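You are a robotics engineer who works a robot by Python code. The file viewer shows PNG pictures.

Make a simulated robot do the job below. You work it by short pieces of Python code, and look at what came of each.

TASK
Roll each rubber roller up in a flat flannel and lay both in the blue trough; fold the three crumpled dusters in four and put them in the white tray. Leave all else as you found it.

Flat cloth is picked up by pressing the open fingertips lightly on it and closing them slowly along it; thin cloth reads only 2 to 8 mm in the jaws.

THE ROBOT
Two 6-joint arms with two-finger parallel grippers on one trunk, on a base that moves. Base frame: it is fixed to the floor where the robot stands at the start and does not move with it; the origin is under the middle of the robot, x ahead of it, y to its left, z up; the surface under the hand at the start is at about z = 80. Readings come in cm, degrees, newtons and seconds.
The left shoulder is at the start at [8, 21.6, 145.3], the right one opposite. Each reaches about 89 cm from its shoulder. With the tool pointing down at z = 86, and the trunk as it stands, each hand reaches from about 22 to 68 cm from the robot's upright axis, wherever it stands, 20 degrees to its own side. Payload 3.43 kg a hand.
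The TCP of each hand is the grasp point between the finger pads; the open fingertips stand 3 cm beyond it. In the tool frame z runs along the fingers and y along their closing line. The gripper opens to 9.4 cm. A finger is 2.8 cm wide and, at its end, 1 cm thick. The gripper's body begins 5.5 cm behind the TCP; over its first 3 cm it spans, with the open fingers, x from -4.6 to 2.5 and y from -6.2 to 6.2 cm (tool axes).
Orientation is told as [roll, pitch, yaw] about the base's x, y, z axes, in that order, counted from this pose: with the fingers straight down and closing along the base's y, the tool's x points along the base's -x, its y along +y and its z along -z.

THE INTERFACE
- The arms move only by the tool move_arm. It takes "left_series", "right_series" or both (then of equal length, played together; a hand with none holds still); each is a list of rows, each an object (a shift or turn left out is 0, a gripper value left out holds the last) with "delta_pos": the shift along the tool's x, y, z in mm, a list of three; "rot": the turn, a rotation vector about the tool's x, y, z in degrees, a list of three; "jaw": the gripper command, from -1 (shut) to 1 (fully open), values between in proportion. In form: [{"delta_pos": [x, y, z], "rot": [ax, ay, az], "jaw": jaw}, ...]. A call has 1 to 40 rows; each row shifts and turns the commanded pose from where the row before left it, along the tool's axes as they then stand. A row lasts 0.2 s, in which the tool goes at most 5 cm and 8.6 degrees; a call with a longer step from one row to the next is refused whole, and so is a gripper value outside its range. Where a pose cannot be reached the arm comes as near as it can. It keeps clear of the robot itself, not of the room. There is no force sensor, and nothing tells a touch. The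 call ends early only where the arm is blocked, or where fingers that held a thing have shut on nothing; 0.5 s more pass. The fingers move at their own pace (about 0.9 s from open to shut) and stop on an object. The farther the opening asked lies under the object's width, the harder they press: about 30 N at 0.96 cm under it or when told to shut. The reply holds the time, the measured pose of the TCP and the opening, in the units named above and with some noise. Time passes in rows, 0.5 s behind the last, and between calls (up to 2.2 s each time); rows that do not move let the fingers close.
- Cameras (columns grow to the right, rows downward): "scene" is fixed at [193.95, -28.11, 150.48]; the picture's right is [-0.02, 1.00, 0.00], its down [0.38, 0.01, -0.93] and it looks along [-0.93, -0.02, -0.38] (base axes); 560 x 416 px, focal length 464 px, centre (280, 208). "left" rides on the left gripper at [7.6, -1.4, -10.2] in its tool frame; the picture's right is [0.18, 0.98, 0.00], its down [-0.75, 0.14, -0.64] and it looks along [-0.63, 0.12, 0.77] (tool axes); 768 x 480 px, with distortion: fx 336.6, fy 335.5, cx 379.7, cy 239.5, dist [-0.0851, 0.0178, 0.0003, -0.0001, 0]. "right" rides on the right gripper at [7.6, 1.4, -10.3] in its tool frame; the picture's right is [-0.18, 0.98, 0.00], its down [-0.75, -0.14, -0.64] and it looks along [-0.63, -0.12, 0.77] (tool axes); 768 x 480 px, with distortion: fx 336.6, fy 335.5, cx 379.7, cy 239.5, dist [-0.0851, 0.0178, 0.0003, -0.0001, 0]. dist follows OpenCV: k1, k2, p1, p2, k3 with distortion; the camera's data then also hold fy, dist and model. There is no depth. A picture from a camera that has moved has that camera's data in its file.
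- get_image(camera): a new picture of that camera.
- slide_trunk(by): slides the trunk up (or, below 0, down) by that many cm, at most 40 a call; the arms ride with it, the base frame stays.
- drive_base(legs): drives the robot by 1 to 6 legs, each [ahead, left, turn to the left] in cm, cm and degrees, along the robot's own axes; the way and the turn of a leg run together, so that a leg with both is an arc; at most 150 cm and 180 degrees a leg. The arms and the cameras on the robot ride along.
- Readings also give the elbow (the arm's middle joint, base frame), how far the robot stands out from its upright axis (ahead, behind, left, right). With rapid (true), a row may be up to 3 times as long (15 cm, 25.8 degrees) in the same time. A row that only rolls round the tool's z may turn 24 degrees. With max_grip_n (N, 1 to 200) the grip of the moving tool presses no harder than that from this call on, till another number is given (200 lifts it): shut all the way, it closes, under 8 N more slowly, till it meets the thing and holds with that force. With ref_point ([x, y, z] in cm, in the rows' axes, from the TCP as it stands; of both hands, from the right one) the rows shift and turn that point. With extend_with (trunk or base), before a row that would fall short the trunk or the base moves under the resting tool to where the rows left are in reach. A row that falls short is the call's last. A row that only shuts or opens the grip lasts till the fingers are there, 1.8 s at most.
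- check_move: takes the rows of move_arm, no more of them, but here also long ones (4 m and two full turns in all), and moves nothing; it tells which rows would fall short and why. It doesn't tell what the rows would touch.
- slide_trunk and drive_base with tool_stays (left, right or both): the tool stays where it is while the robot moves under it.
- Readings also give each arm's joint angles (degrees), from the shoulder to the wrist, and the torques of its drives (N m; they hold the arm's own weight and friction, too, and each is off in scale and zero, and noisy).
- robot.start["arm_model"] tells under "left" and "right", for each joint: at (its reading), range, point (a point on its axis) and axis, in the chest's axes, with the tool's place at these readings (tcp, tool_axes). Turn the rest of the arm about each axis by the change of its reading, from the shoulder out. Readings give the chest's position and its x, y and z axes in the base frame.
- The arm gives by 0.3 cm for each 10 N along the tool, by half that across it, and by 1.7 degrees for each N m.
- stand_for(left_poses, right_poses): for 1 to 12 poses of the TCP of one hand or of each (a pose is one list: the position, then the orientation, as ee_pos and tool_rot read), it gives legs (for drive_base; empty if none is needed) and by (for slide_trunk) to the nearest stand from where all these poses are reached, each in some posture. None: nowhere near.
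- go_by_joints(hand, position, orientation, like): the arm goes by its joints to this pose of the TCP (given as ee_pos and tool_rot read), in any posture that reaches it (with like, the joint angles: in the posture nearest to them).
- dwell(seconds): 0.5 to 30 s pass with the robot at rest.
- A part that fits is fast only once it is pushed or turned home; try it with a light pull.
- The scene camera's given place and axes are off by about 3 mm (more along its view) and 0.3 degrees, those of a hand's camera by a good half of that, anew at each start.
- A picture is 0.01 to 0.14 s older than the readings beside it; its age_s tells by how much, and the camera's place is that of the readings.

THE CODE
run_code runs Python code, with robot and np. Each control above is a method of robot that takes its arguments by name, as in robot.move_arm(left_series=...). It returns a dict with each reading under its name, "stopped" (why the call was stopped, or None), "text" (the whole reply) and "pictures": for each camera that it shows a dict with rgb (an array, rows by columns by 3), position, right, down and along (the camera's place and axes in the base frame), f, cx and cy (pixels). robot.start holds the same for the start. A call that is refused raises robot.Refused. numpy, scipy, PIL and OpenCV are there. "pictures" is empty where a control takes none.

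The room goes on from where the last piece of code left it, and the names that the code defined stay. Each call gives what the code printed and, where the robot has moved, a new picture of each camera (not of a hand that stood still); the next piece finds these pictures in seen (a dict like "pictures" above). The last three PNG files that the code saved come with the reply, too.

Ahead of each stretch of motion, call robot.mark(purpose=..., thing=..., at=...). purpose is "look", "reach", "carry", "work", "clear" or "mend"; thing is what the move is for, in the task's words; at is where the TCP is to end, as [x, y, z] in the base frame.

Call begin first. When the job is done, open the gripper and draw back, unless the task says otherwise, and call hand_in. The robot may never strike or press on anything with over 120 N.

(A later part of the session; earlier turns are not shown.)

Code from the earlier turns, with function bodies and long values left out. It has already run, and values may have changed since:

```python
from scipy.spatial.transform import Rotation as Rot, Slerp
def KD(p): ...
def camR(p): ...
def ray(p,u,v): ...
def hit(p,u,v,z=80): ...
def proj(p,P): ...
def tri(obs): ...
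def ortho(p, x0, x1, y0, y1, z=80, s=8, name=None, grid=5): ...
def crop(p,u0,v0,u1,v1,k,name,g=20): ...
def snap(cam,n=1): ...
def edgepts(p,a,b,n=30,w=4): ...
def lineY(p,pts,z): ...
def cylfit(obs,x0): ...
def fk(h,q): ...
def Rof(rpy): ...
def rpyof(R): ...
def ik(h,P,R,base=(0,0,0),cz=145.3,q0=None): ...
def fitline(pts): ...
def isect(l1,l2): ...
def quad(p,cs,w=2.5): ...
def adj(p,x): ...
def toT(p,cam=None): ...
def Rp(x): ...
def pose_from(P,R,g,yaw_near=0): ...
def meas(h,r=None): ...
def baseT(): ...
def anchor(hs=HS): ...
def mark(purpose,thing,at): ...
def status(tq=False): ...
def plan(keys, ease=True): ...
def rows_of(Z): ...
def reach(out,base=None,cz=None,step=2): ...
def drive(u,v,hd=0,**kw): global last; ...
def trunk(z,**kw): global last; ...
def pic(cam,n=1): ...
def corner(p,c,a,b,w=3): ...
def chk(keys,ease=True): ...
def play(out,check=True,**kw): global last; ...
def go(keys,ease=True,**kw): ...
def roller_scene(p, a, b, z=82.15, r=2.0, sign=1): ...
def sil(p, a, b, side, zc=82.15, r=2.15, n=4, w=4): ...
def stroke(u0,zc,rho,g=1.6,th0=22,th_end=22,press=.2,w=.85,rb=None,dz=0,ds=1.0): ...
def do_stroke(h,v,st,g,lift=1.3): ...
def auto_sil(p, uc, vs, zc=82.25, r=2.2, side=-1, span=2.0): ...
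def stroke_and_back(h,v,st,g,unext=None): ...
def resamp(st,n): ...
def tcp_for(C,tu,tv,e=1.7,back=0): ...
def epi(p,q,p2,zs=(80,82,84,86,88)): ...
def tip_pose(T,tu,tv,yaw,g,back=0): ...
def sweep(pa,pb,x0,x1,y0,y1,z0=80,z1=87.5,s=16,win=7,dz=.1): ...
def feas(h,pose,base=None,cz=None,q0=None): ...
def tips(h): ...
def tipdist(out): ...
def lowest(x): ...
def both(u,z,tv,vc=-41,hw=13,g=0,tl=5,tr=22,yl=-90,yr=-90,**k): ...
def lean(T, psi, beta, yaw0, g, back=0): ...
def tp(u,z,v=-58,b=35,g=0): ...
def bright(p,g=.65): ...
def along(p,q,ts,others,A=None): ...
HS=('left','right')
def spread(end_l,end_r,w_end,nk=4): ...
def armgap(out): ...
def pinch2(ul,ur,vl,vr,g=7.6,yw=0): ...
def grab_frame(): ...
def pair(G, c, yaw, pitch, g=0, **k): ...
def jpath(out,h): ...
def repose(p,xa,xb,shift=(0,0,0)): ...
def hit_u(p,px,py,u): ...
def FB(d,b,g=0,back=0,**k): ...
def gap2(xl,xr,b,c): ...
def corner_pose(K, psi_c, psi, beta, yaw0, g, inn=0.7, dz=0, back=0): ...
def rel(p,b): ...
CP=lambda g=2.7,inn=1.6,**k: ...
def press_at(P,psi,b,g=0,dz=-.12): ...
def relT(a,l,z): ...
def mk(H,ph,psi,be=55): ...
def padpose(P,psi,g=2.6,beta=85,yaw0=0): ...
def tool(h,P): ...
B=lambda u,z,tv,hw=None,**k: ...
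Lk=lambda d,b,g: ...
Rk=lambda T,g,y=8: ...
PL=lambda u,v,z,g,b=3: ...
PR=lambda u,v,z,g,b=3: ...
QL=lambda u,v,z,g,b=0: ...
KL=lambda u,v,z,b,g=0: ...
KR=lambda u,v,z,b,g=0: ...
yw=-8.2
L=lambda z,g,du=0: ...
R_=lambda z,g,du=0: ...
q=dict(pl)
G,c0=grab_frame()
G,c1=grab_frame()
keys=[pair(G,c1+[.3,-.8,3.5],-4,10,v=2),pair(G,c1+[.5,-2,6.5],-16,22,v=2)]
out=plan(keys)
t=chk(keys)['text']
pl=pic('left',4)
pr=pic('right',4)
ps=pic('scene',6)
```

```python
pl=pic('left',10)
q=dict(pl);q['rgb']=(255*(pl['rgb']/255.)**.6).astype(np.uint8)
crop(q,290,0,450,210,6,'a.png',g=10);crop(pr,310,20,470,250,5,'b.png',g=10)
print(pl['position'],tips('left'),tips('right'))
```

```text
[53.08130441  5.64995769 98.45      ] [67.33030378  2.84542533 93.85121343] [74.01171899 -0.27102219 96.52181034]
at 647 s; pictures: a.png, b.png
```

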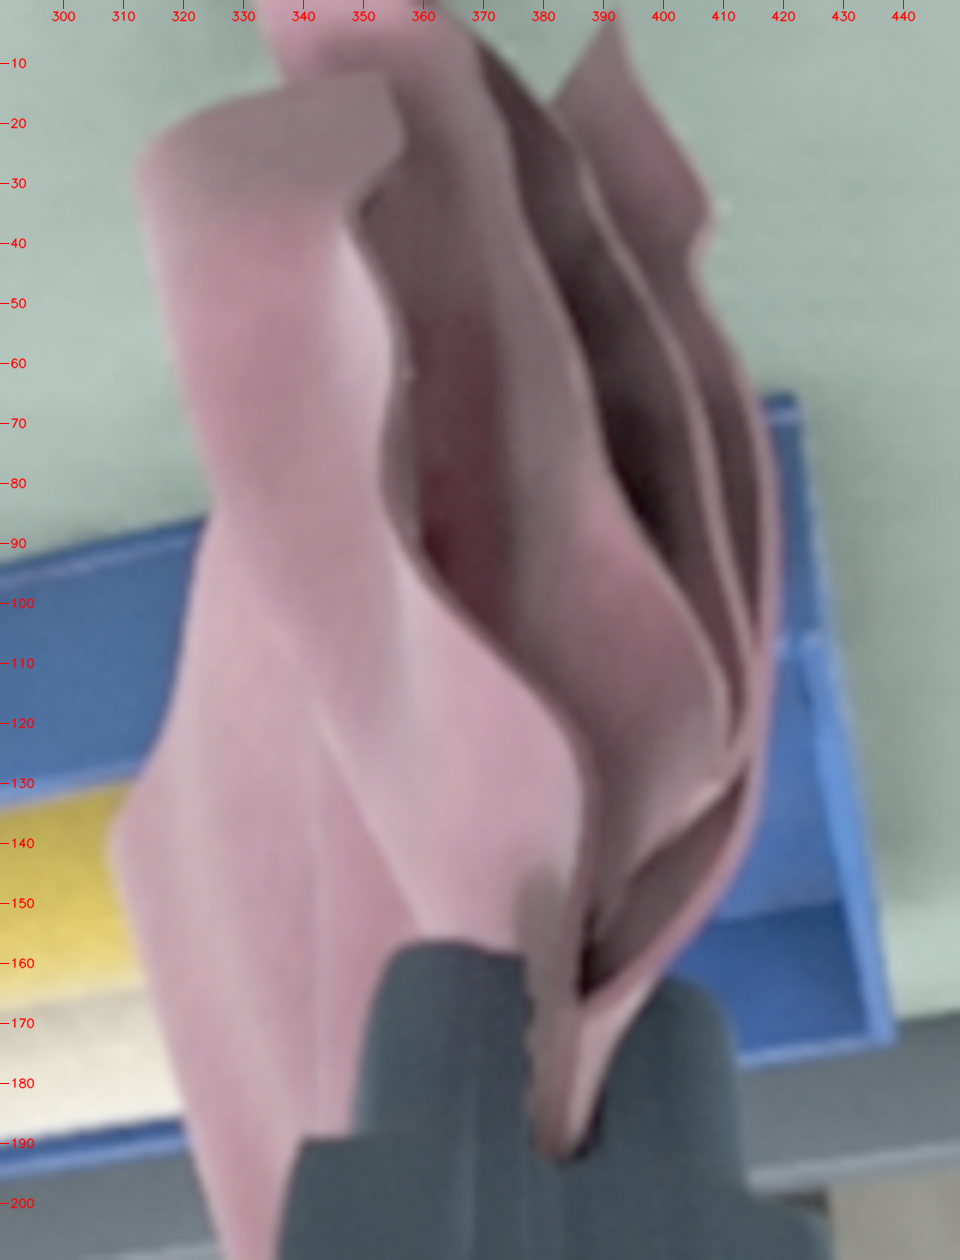

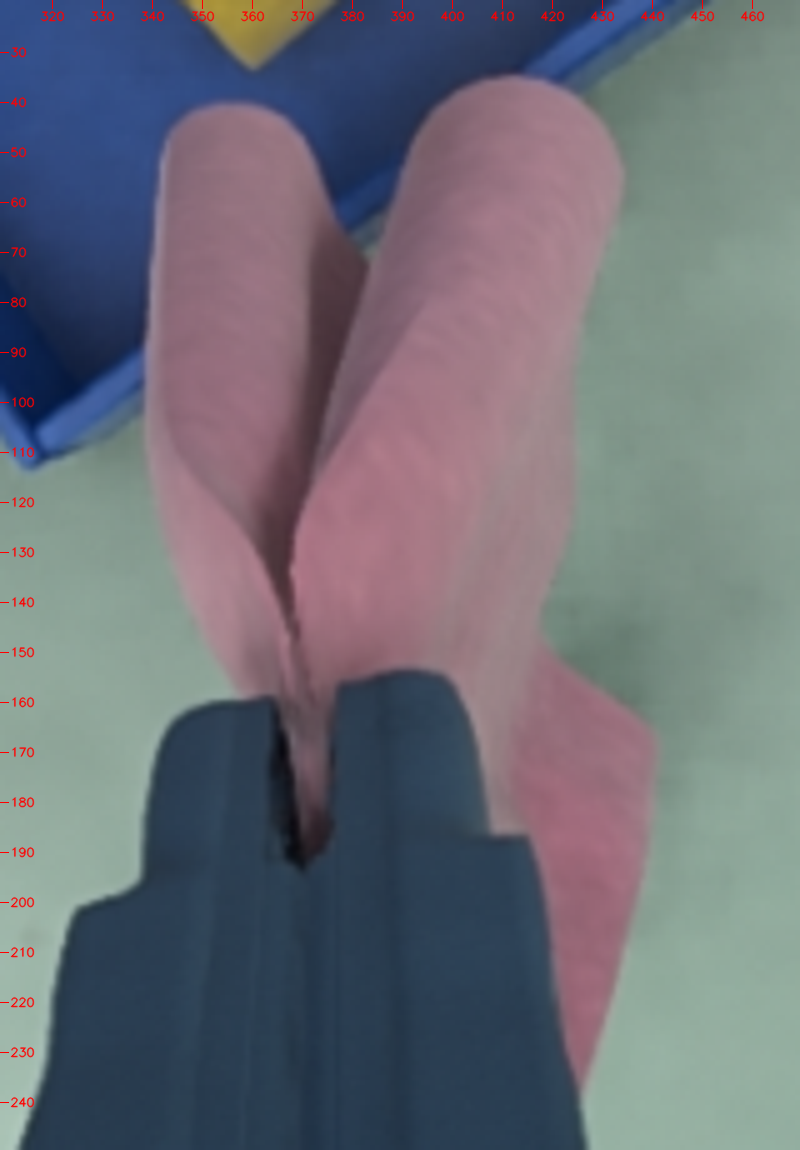

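```python
M2=Rot.from_euler('y',2,degrees=True).as_matrix()
G={h:(M2@G[h][0],M2@G[h][1],G[h][2]) for h in HS}
Y=-90.5-yw;V=-56.9
keys=[pair(G,[71.5,-2,97.3],-44,31,v=3),pair(G,[74,-9.4,99],Y,40,v=3)]
out=plan(keys);print(armgap(out));t=chk(keys)['text'];print(t)
if 'every row' in t:
    mark('carry','folded pink duster to the white tray',[83,V,86])
    go(keys);status(True)
    ps=pic('scene',6);crop(ps,280,170,390,280,8,'c.png',g=10)
```

```text
[3.6, 3.3, 3.5, 3.4, 3.3, 3.5]
every row is in reach
l meas [71.95, -4.59, 101.25, -20.84, -41.03, -97.28, 0.32] err [-0.01, -0.07, 0.07, -0.19, 0.11, -0.09] tq [-0.28, 6.84, 0.4, 9.78, 0.13, 1.32, 0.02]
r meas [72.23, -13.81, 101.24, 9.73, -38.17, 92.59, 0.35] err [-0.04, -0.03, 0.02, 0.03, -0.03, -0.26] tq [-0.72, 12.26, 0.25, 6.87, -0.15, 0.72, -0.15]
t 649.8 base [16.3 -7.4  0.2] cz 132.3 stopped None
at 651 s; pictures: scene, right, left, c.png
```

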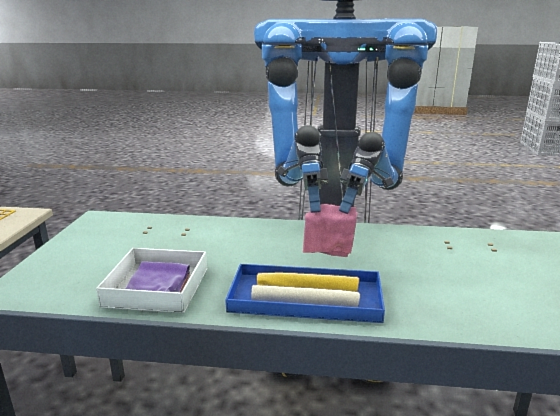

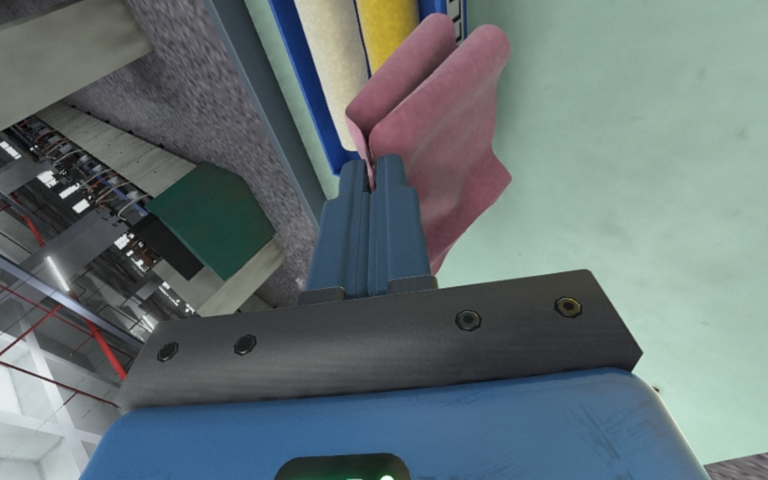

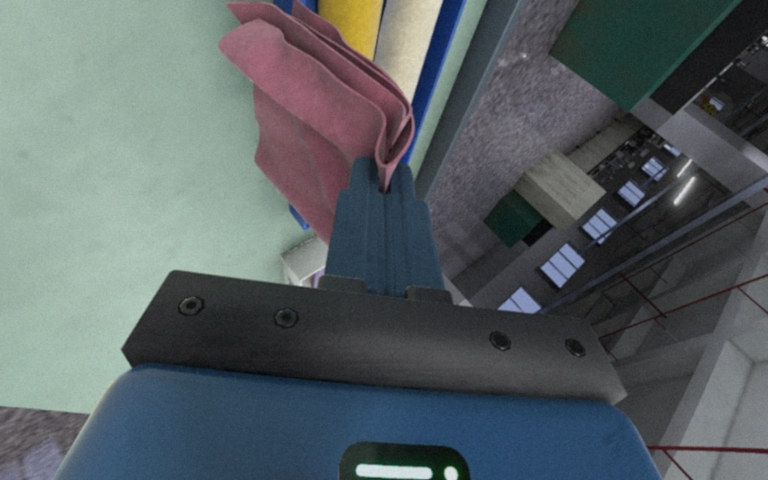

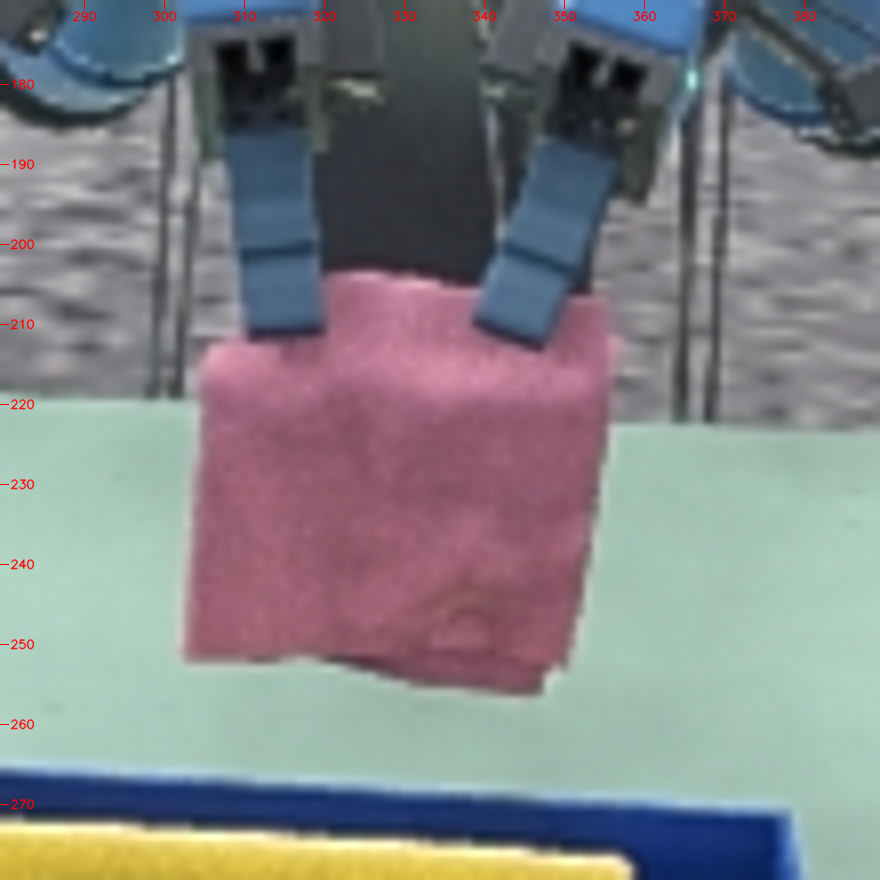

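```python
pl=pic('left',3);pr=pic('right',3)
print(tri([(pl,229,4),(ps,347,256)]),tri([(pr,435,14),(ps,303,252)]))
drive(16.3,-54,0);status()
keys=[pair(G,[85,V,101],Y,42,v=3),pair(G,[94.3,V,99.6],Y,45,v=2.5),pair(G,[95.8,V,96.8],Y,45,v=1.5)]
out=plan(keys);print(armgap(out));t=chk(keys)['text'];print(t)
if 'every row' in t:
    go(keys);status(True)
    pl=pic('left',4);pr=pic('right',4);ps=pic('scene',6);crop(ps,85,200,225,320,7,'c.png',g=10)
```

```text
(array([73.88, -3.83, 85.27]), [0.21, 0.21]) (array([ 77.55, -16.63,  87.6 ]), [0.22, 0.22])
l meas [71.89, -52.08, 101.24, -21.13, -40.91, -97.54, 0.32] err [0.0, 0.0, 0.0, 0.0, 0.0, 0.0]
r meas [72.11, -61.3, 101.25, 9.29, -38.25, 92.26, 0.35] err [0.0, 0.0, 0.0, 0.0, 0.0, 0.0]
t 653.8 base [ 16.3 -54.5  -0.2] cz 132.3 stopped None
[3.5, 3.6, 3.6, 3.6, 3.6, 3.5, 3.5]
every row is in reach
l meas [93.59, -52.19, 98.75, -21.32, -45.71, -98.17, 0.32] err [0.01, -0.18, -0.05, -0.19, 0.2, -0.02] tq [-1.41, 12.55, 0.26, 11.19, 0.13, 1.44, 0.08]
r meas [93.88, -61.41, 98.85, 10.06, -42.9, 92.96, 0.35] err [0.0, -0.12, -0.01, 0.15, 0.19, -0.34] tq [-0.43, 20.76, 0.31, 8.55, -0.02, 0.85, -0.12]
t 657.3 base [ 16.3 -54.6  -0.2] cz 132.3 stopped None
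at 658 s; pictures: scene, right, left, c.png
```

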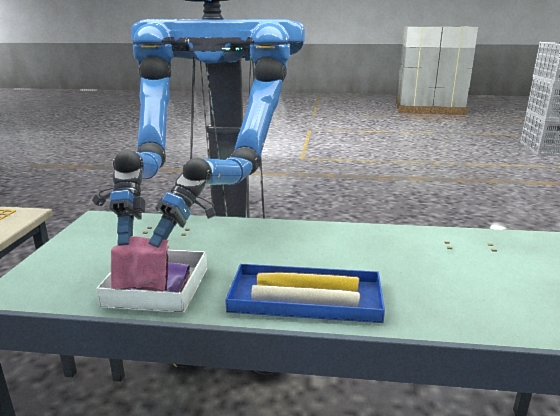

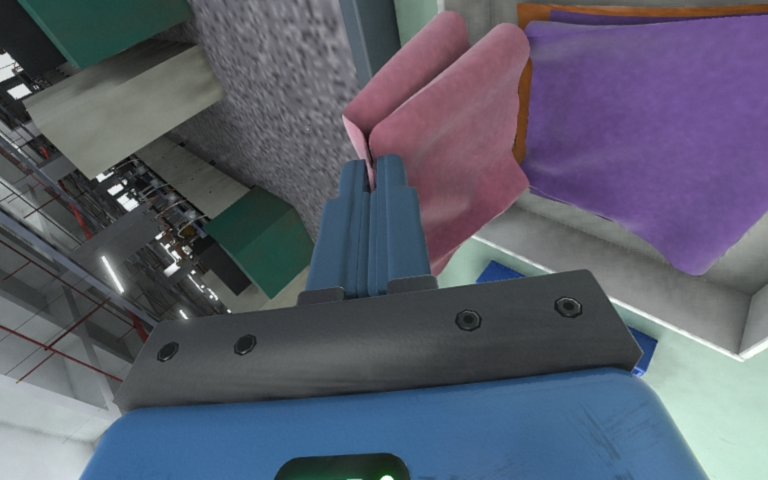

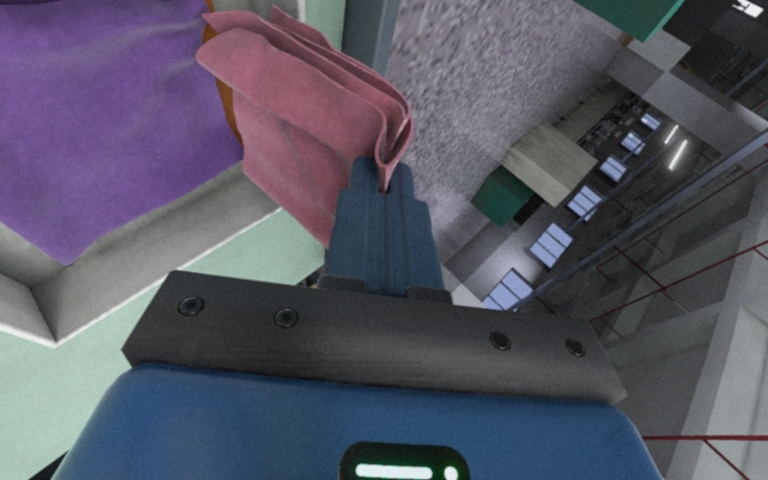

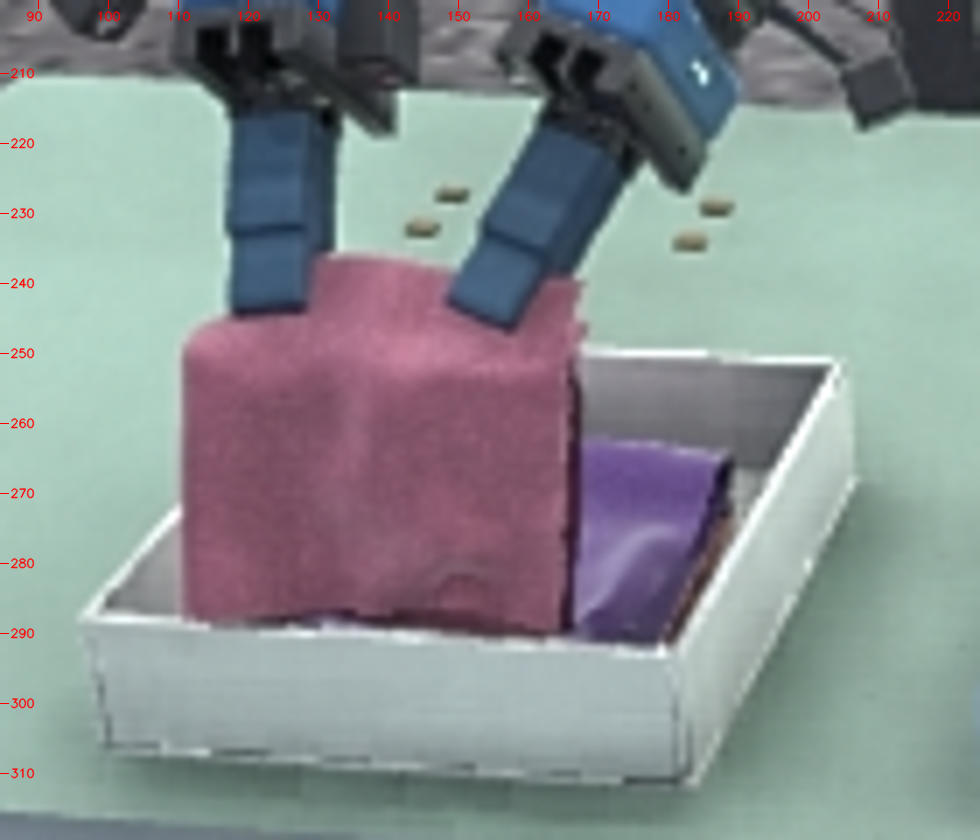

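```python
print('far half right',tri([(pr,450,13),(ps,112,288)]))
print('far half left',tri([(pl,274,7),(ps,164,290)]))
for nm,p,q in[('nearR',pr,(512,26)),('K2',pl,(203,15)),('K1',pl,(197,57)),('K3',pl,(274,7)),('farR',pr,(450,13))]:
    print(nm,[hit(p,*q,z).round(1) for z in(83,84,85,86)])
print('K1',tri([(pl,197,57),(pr,529,186)]),'nearR',tri([(pl,244,172),(pr,512,26)]))
ortho(pr,74,104,-72,-42,82.5,30,'a.png',2);ortho(pl,74,104,-72,-42,82.5,30,'b.png',2)
```

```text
far half right (array([ 99.26, -64.45,  85.66]), [0.06, 0.06])
far half left (array([ 98.19, -50.93,  85.45]), [0.14, 0.14])
nearR [array([ 96.7, -63.1,  83. ]), array([ 96.2, -63.4,  84. ]), array([ 95.7, -63.8,  85. ]), array([ 95.3, -64.2,  86. ])]
K2 [array([ 95.3, -51.9,  83. ]), array([ 94.9, -51.4,  84. ]), array([ 94.4, -50.9,  85. ]), array([ 94. , -50.3,  86. ])]
K1 [array([ 94.3, -54.1,  83. ]), array([ 94. , -53.5,  84. ]), array([ 93.6, -52.8,  85. ]), array([ 93.3, -52.2,  86. ])]
K3 [array([ 99.8, -52.4,  83. ]), array([ 99.2, -51.9,  84. ]), array([ 98.5, -51.3,  85. ]), array([ 97.9, -50.8,  86. ])]
farR [array([101.1, -63.6,  83. ]), array([100.4, -63.9,  84. ]), array([ 99.7, -64.3,  85. ]), array([ 99.1, -64.6,  86. ])]
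K1 (array([ 93.6 , -52.92,  84.84]), [0.08, 0.08]) nearR (array([ 95.49, -63.66,  84.45]), [0.46, 0.46])
at 658 s; pictures: a.png, b.png
```

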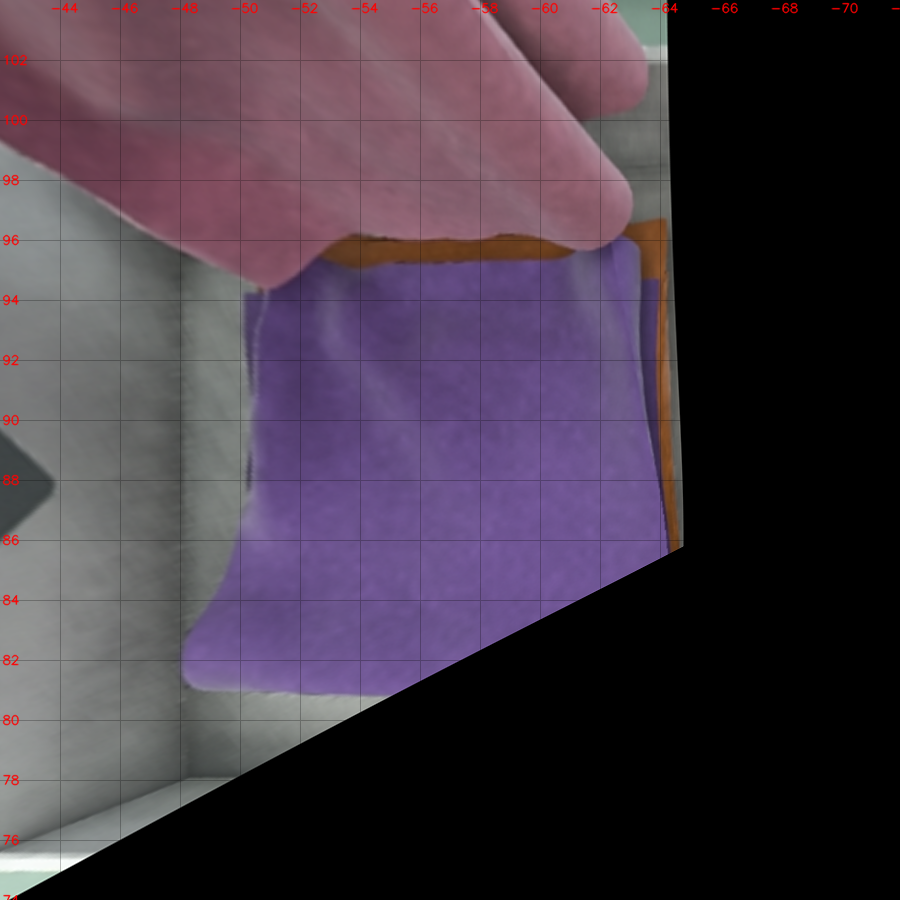

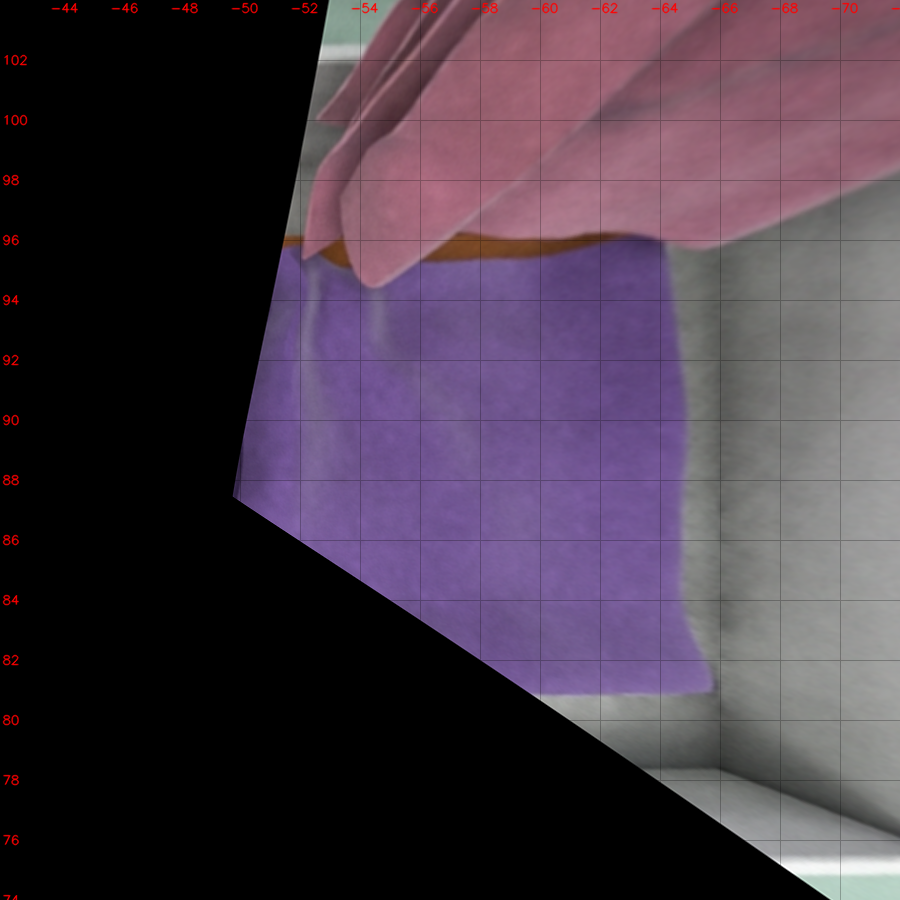

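```python
keys=[pair(G,[94.6,V,96.2],Y,44,n=2),pair(G,[95.6,V,95.2],Y,43,n=2),pair(G,[94.9,V,94.2],Y,43,n=2),pair(G,[93,V,93.0],Y,42,n=2),pair(G,[90.3,V,89.9],Y,40,v=1.5)]
go(keys);status(True)
pl=pic('left',4);pr=pic('right',4);ps=pic('scene',6);crop(ps,85,200,225,320,7,'c.png',g=10)
crop(pl,150,0,450,260,4,'a.png');crop(pr,300,0,600,260,4,'b.png')
```

```text
l meas [88.23, -52.2, 92.07, -20.48, -41.37, -97.03, 0.32] err [-0.03, -0.18, -0.01, 0.16, -0.23, 0.16] tq [-0.93, 12.06, 0.37, 10.59, 0.19, 1.15, 0.02]
r meas [88.58, -61.36, 92.08, 9.69, -38.05, 92.87, 0.35] err [0.02, -0.07, -0.04, -0.01, 0.09, 0.02] tq [-0.23, 18.95, 0.32, 8.09, 0.02, 0.7, -0.15]
t 660.3 base [ 16.3 -54.6  -0.2] cz 132.3 stopped None
at 661 s; pictures: scene, right, left, c.png, a.png, b.png
```

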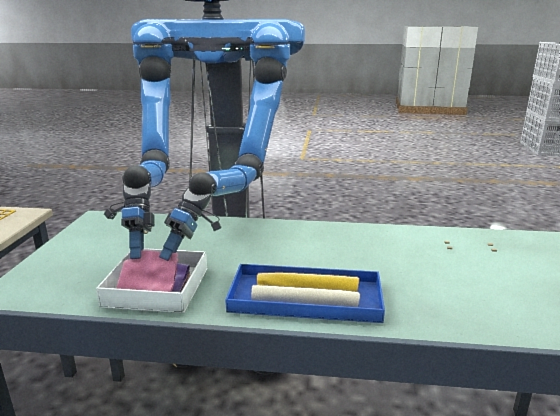

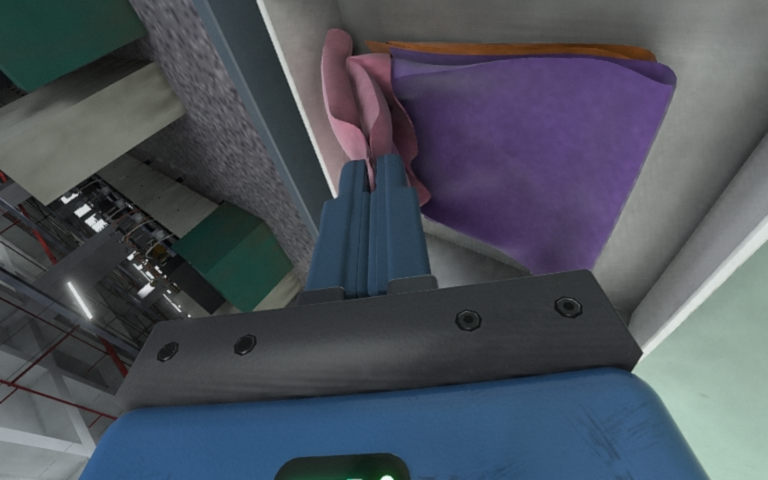

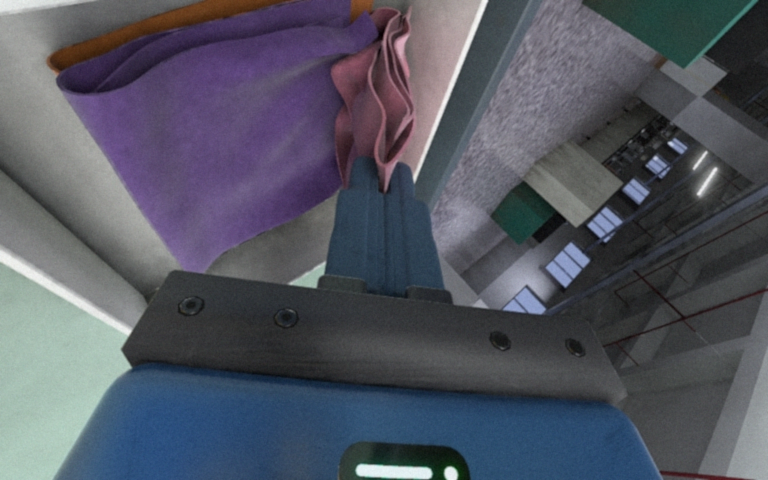

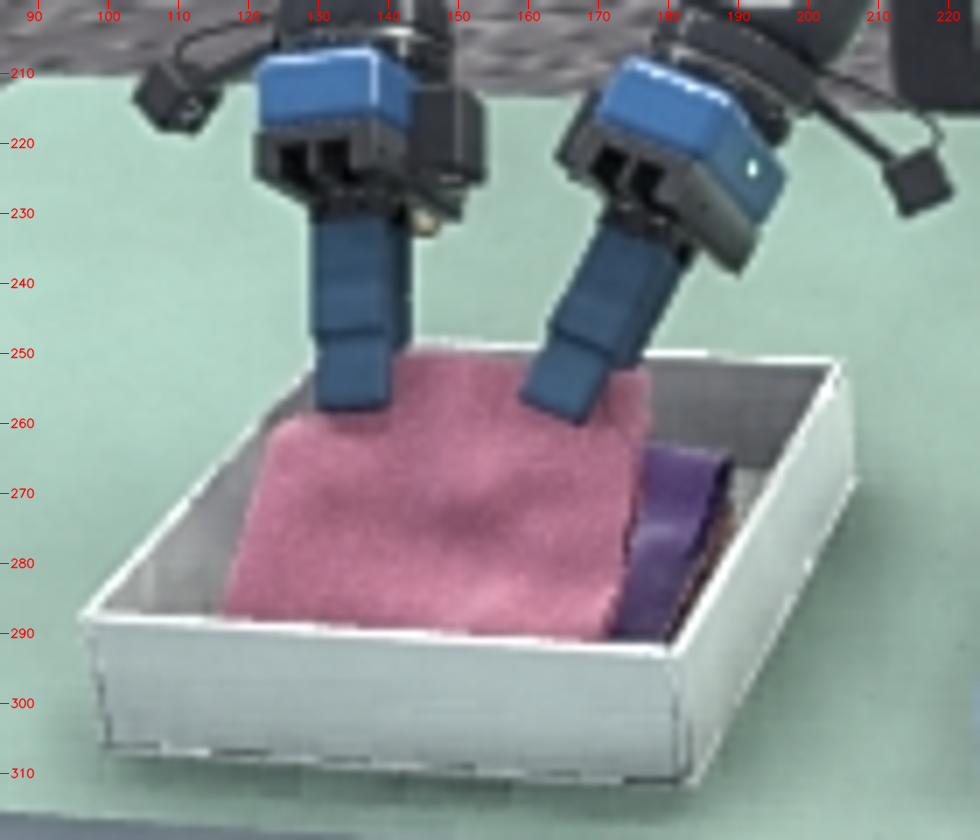

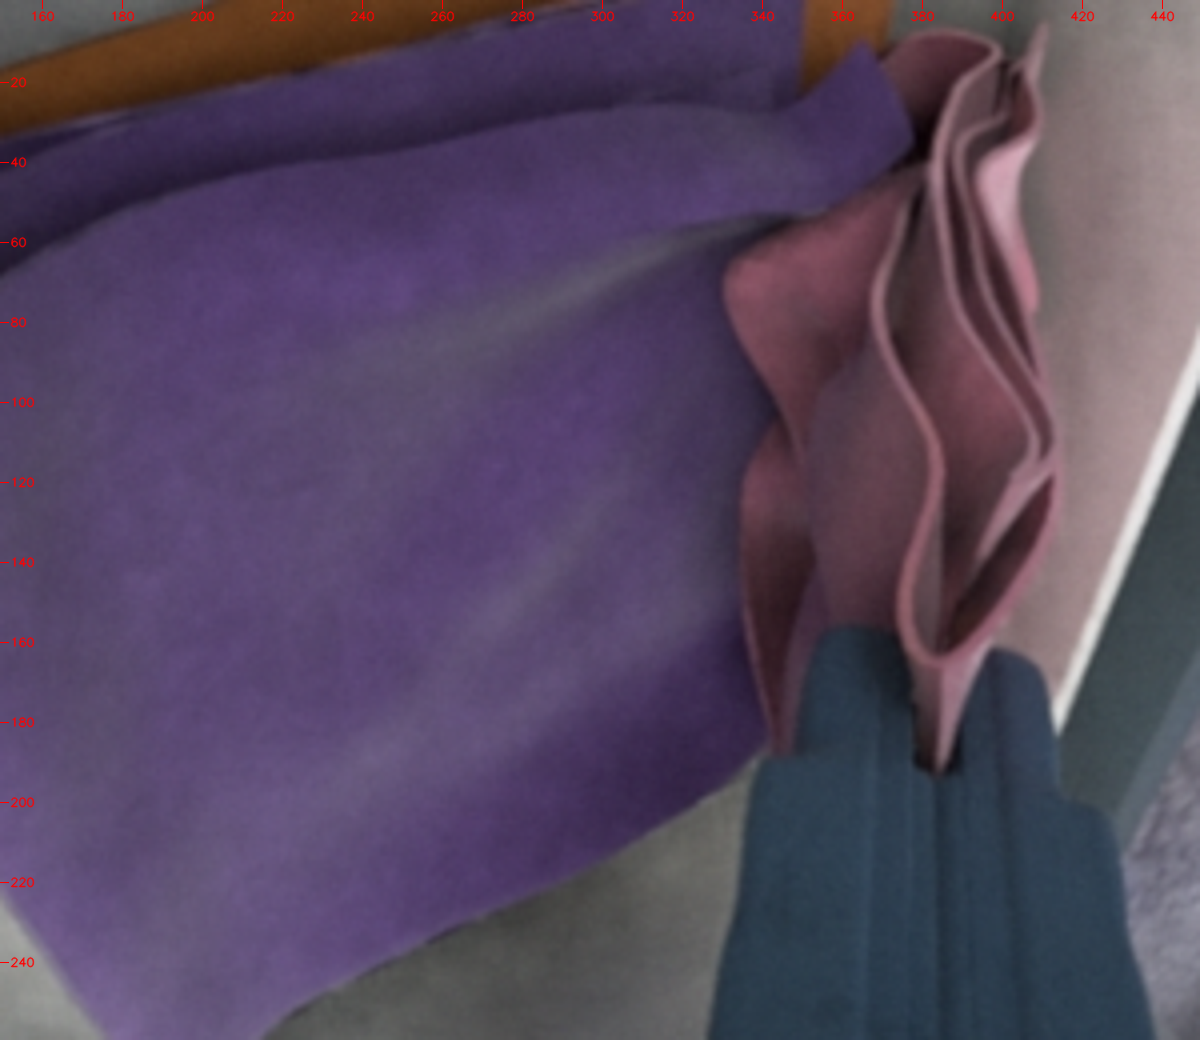

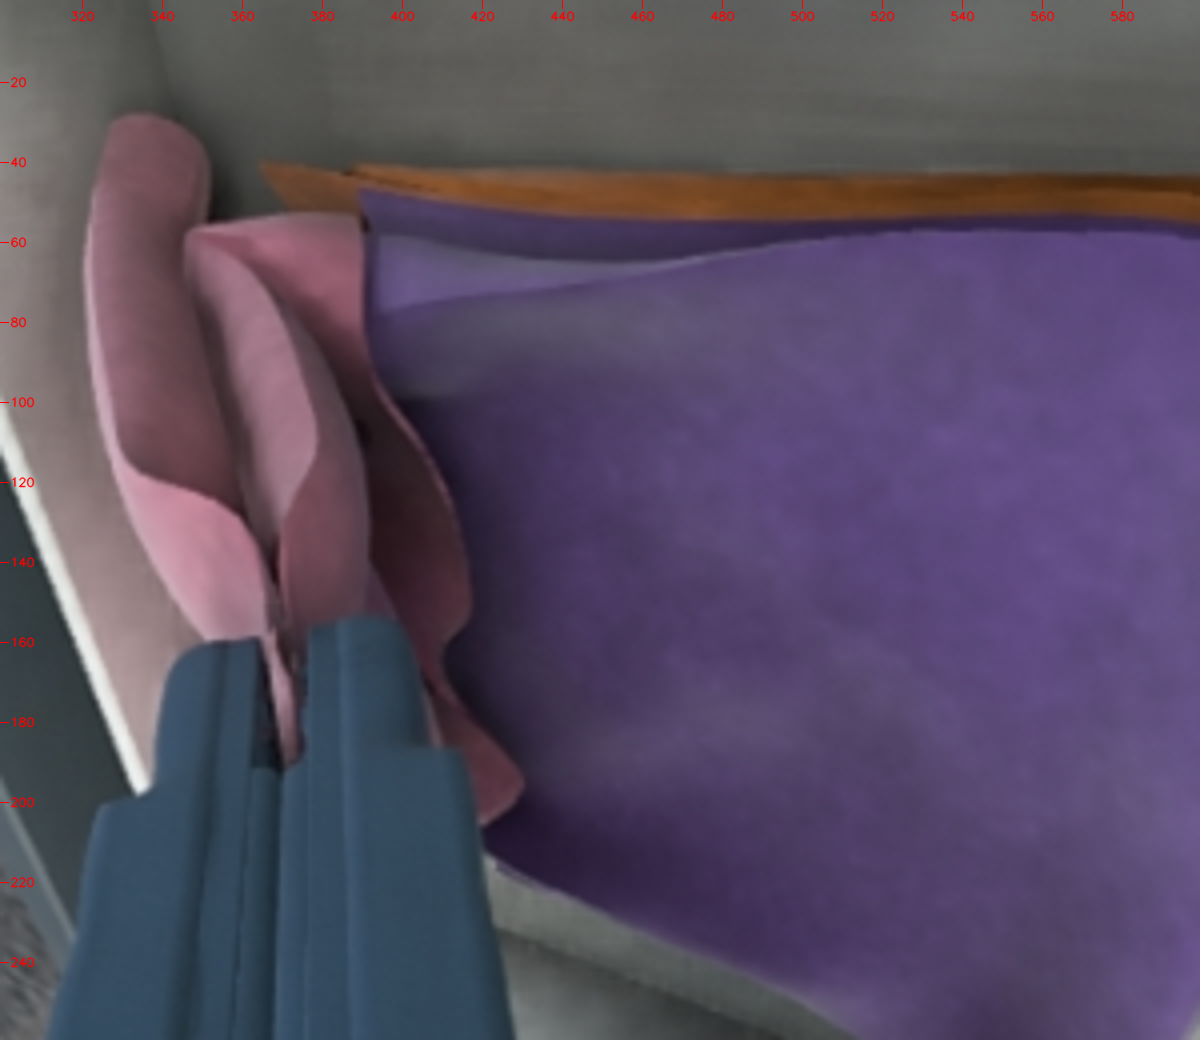

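```python
for q in[(390,56),(416,150),(430,195)]:print(hit(pr,*q,82.6).round(1))
mark('mend','pink duster: straighten the curled hem',[85,V,95])
keys=[pair(G,[90,V,93.4],Y,44,n=3),pair(G,[87.6,V,93.7],Y,46,n=2)]
go(keys);status()
pl=pic('left',4);pr=pic('right',4);ps=pic('scene',6);crop(ps,85,200,225,320,7,'c.png',g=10)
crop(pl,230,0,530,260,4,'a.png');crop(pr,250,0,550,260,4,'b.png')
```

```text
[ 94.5 -63.5  82.6]
[ 93.6 -57.3  82.6]
[ 92.9 -53.5  82.6]
l meas [85.33, -52.26, 95.68, -21.07, -46.66, -98.43, 0.32] err [-0.01, -0.25, 0.02, 0.17, 0.2, -0.08]
r meas [85.61, -61.43, 95.78, 10.16, -43.83, 93.55, 0.35] err [-0.03, -0.14, 0.06, 0.2, 0.25, 0.16]
t 662.8 base [ 16.2 -54.6  -0.2] cz 132.3 stopped None
at 663 s; pictures: scene, right, left, c.png, a.png, b.png
```

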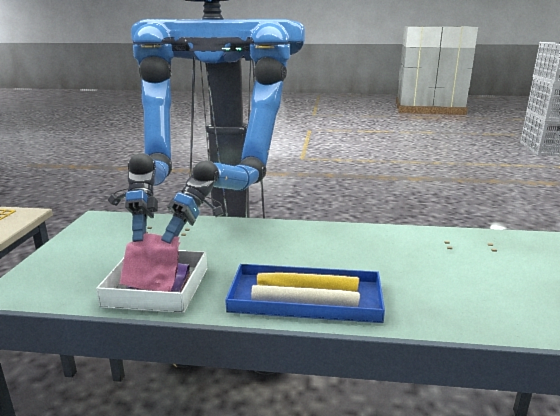

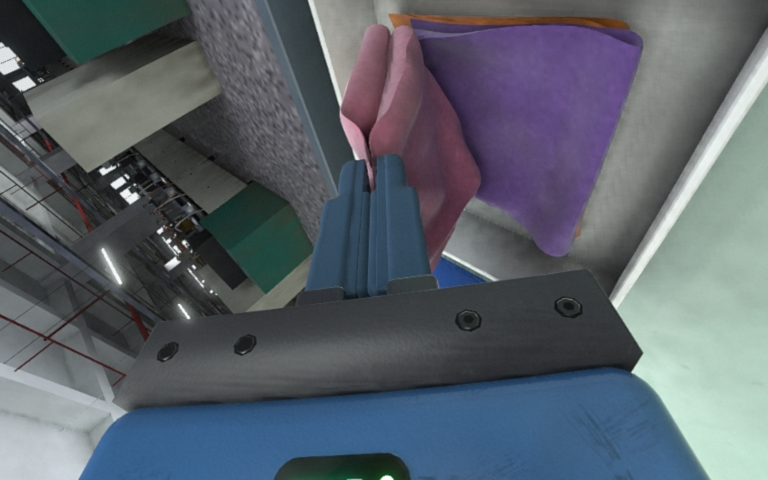

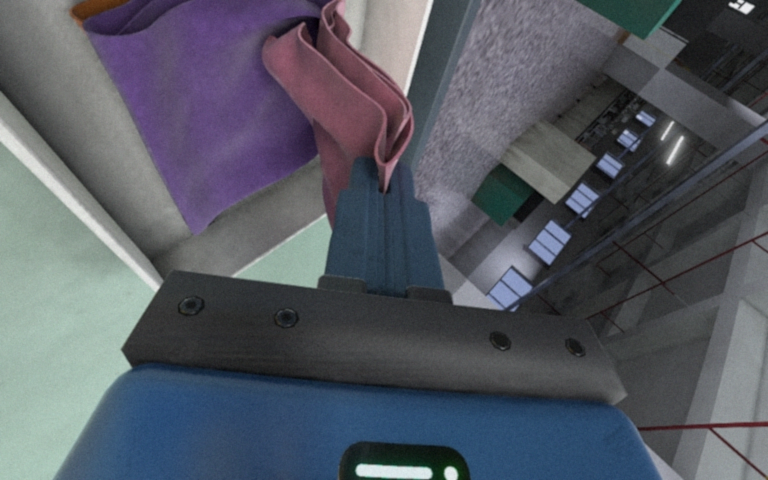

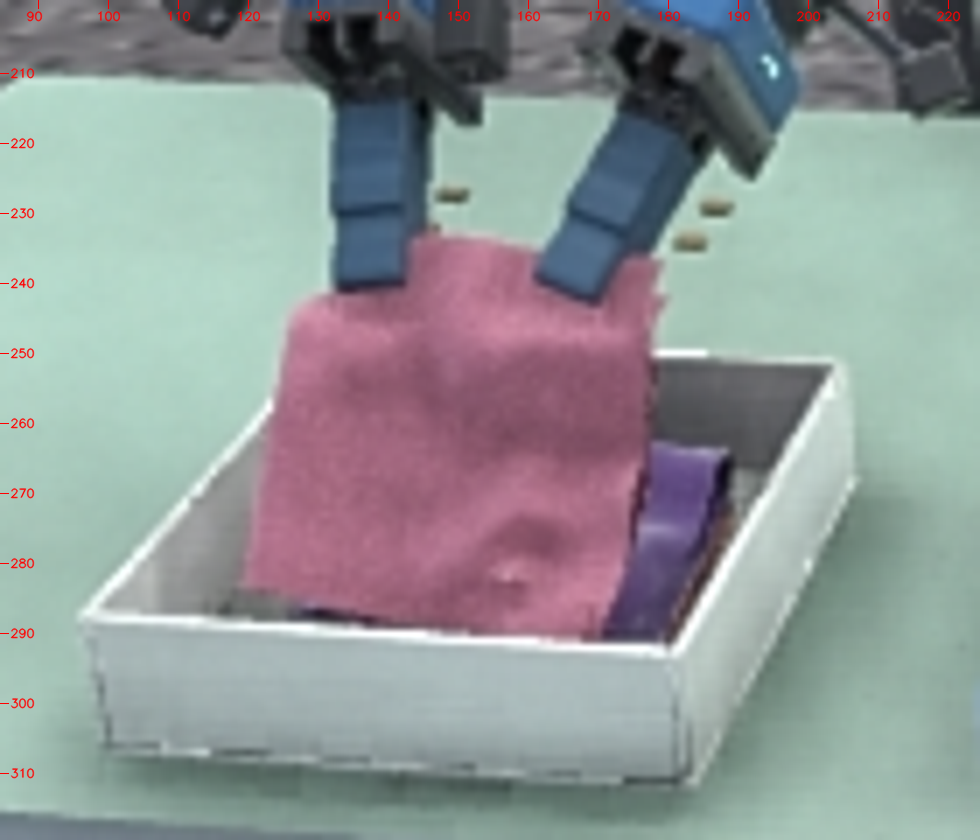

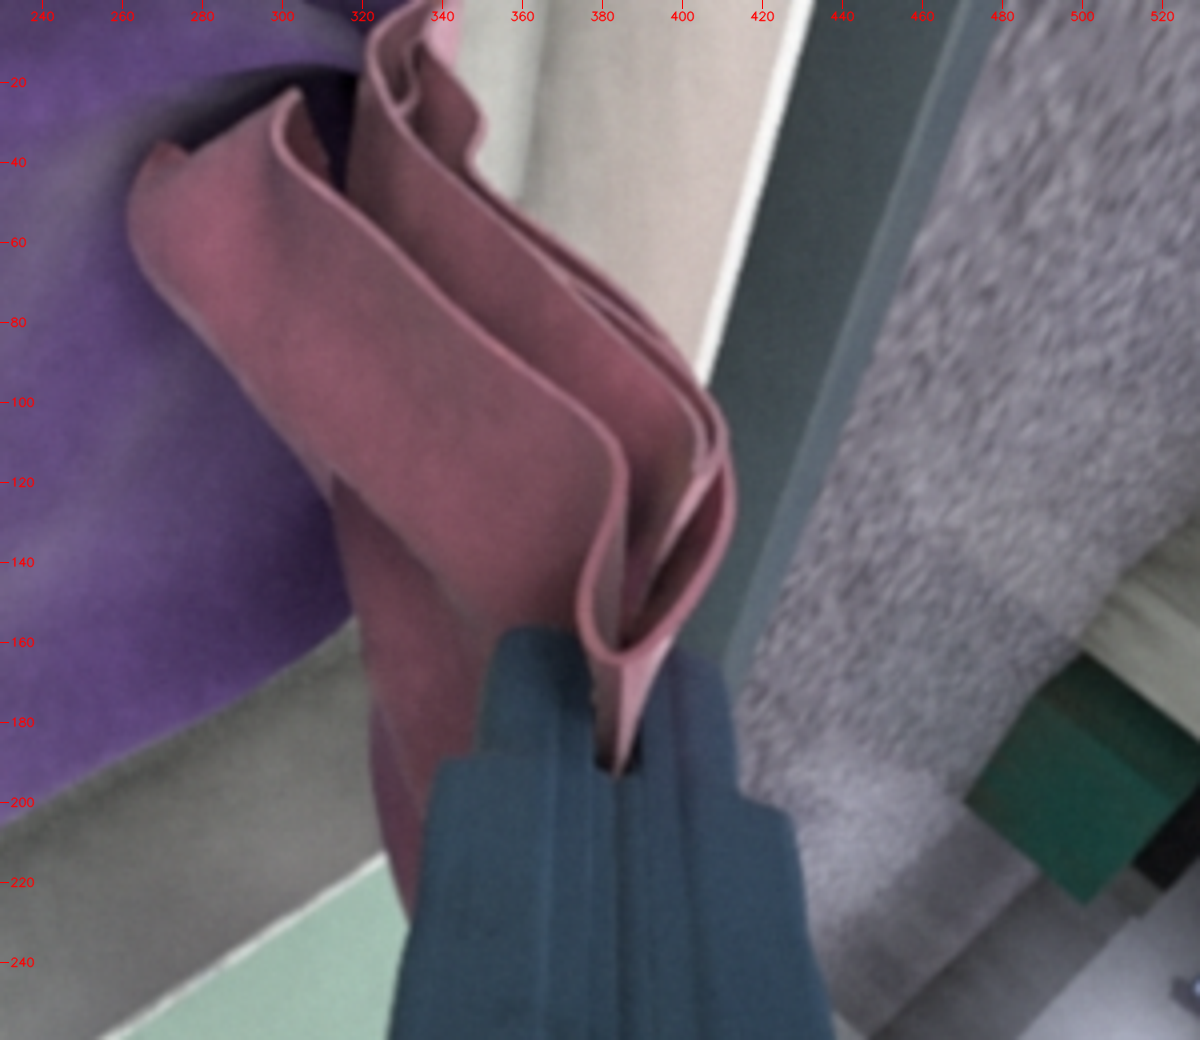

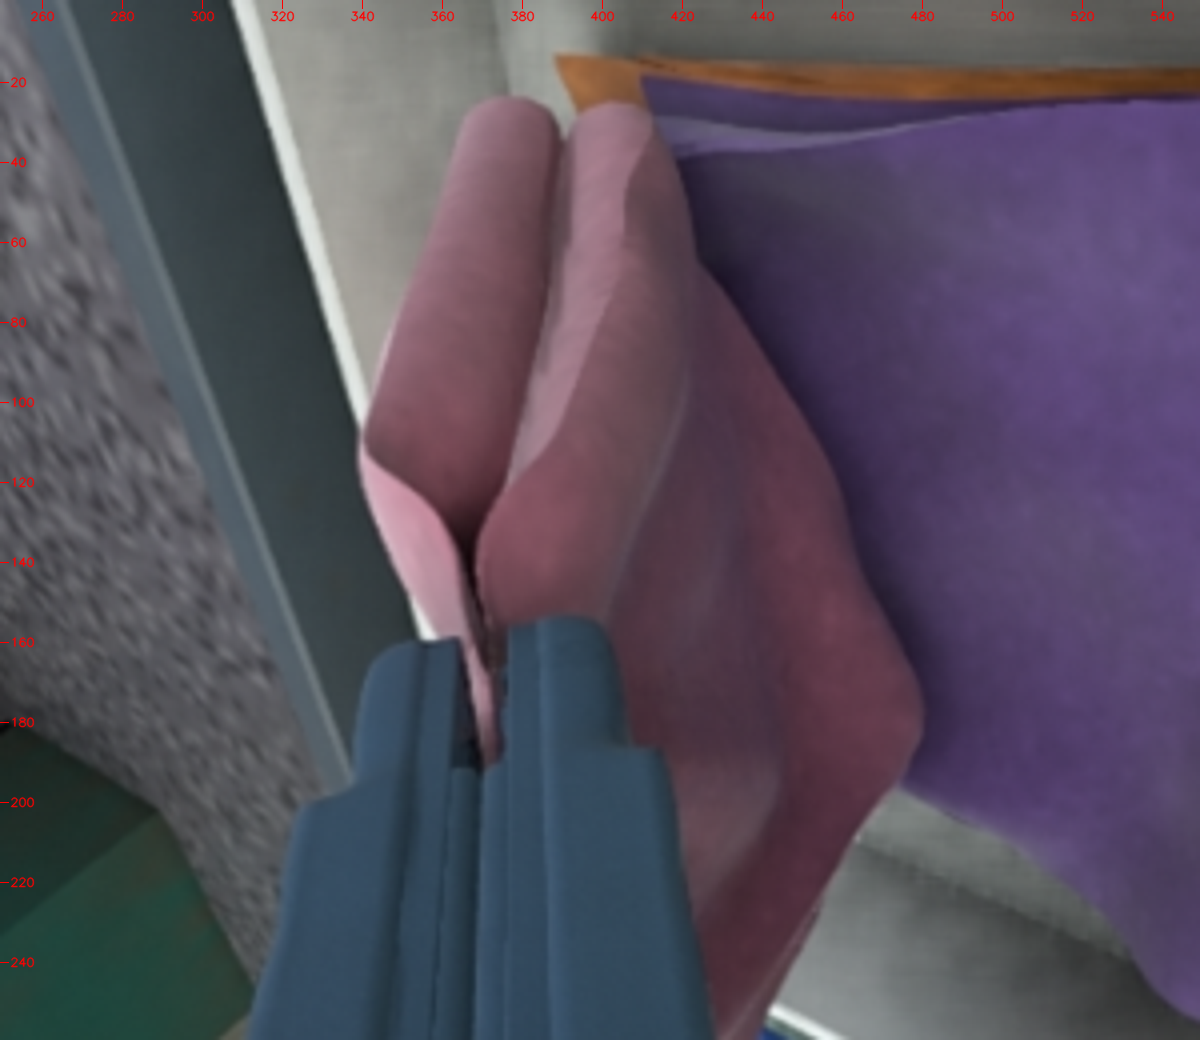

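```python
print('bulge',tri([(pl,262,52),(pr,480,180)]))
print('far right',tri([(pr,376,24),(ps,120,283)]))
for nm,p,q in[('K1',pl,(303,22)),('hem',pl,(270,35)),('nearR',pr,(403,25)),('mid',pr,(425,68)),('mid2',pr,(458,120))]:
    print(nm,[(hit(p,*q,z).round(1),np.linalg.norm((hit(p,*q,z)-tips('left'))[[0,2]]).round(1)) for z in(82,82.6,83.3,84)])
```

```text
bulge (array([ 88.9 , -53.02,  82.92]), [0.02, 0.02])
far right (array([ 95.33, -64.27,  84.77]), [0.12, 0.12])
K1 [(array([ 92.5, -52.6,  82. ]), np.float64(12.8)), (array([ 92.1, -52.2,  82.6]), np.float64(12.1)), (array([ 91.5, -51.8,  83.3]), np.float64(11.2)), (array([ 91. , -51.3,  84. ]), np.float64(10.4))]
hem [(array([ 90.1, -52.8,  82. ]), np.float64(12.1)), (array([ 89.7, -52.4,  82.6]), np.float64(11.4)), (array([ 89.3, -52. ,  83.3]), np.float64(10.6)), (array([ 88.8, -51.5,  84. ]), np.float64(9.9))]
nearR [(array([ 95.7, -63.4,  82. ]), np.float64(14.4)), (array([ 95.1, -63.6,  82.6]), np.float64(13.6)), (array([ 94.5, -63.9,  83.3]), np.float64(12.6)), (array([ 93.9, -64.1,  84. ]), np.float64(11.7))]
mid [(array([ 94.1, -60.6,  82. ]), np.float64(13.5)), (array([ 93.6, -60.9,  82.6]), np.float64(12.8)), (array([ 93. , -61.3,  83.3]), np.float64(11.9)), (array([ 92.5, -61.6,  84. ]), np.float64(11.0))]
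mid2 [(array([ 91.4, -57.1,  82. ]), np.float64(12.4)), (array([ 91. , -57.5,  82.6]), np.float64(11.7)), (array([ 90.5, -58. ,  83.3]), np.float64(10.9)), (array([ 90.1, -58.5,  84. ]), np.float64(10.1))]
at 663 s; pictures: none, as the robot has not moved
```

```python
keys=[pair(G,[90,V,98.3],Y,49,v=2.5),pair(G,[97,V,100],Y,54,v=2.5),pair(G,[102.4,V,98.8],Y,56,v=2),pair(G,[102,V,96.2],Y,53,n=2)]
k2=[pair(G,[98,V,94.2],Y,48,v=1.6),pair(G,[93.8,V,91.6],Y,45,v=1.6),pair(G,[90.8,V,89.2],Y,43,v=1.6)]
out=plan(keys+k2);print(armgap(out));t=chk(keys+k2)['text'];print(t)
if 'every row' in t:
    mark('mend','pink duster: lay it straight on the stack',[82.5,V,87])
    go(keys);status()
    pl=pic('left',4);pr=pic('right',4);ps=pic('scene',6);crop(ps,70,200,210,320,7,'c.png',g=10)
```

```text
[3.6, 3.6, 3.6, 3.6, 3.5, 3.5, 3.6, 3.6, 3.5, 3.6, 3.5]
every row is in reach
l meas [99.51, -52.23, 97.85, -22.0, -53.25, -99.99, 0.32] err [-0.01, -0.22, -0.02, 0.06, 0.25, -0.2]
r meas [99.75, -61.43, 97.98, 10.64, -51.16, 94.02, 0.35] err [-0.06, -0.14, 0.01, 0.32, -0.16, -0.02]
t 665.5 base [ 16.3 -54.6  -0.2] cz 132.3 stopped None
at 668 s; pictures: scene, right, left, c.png
```

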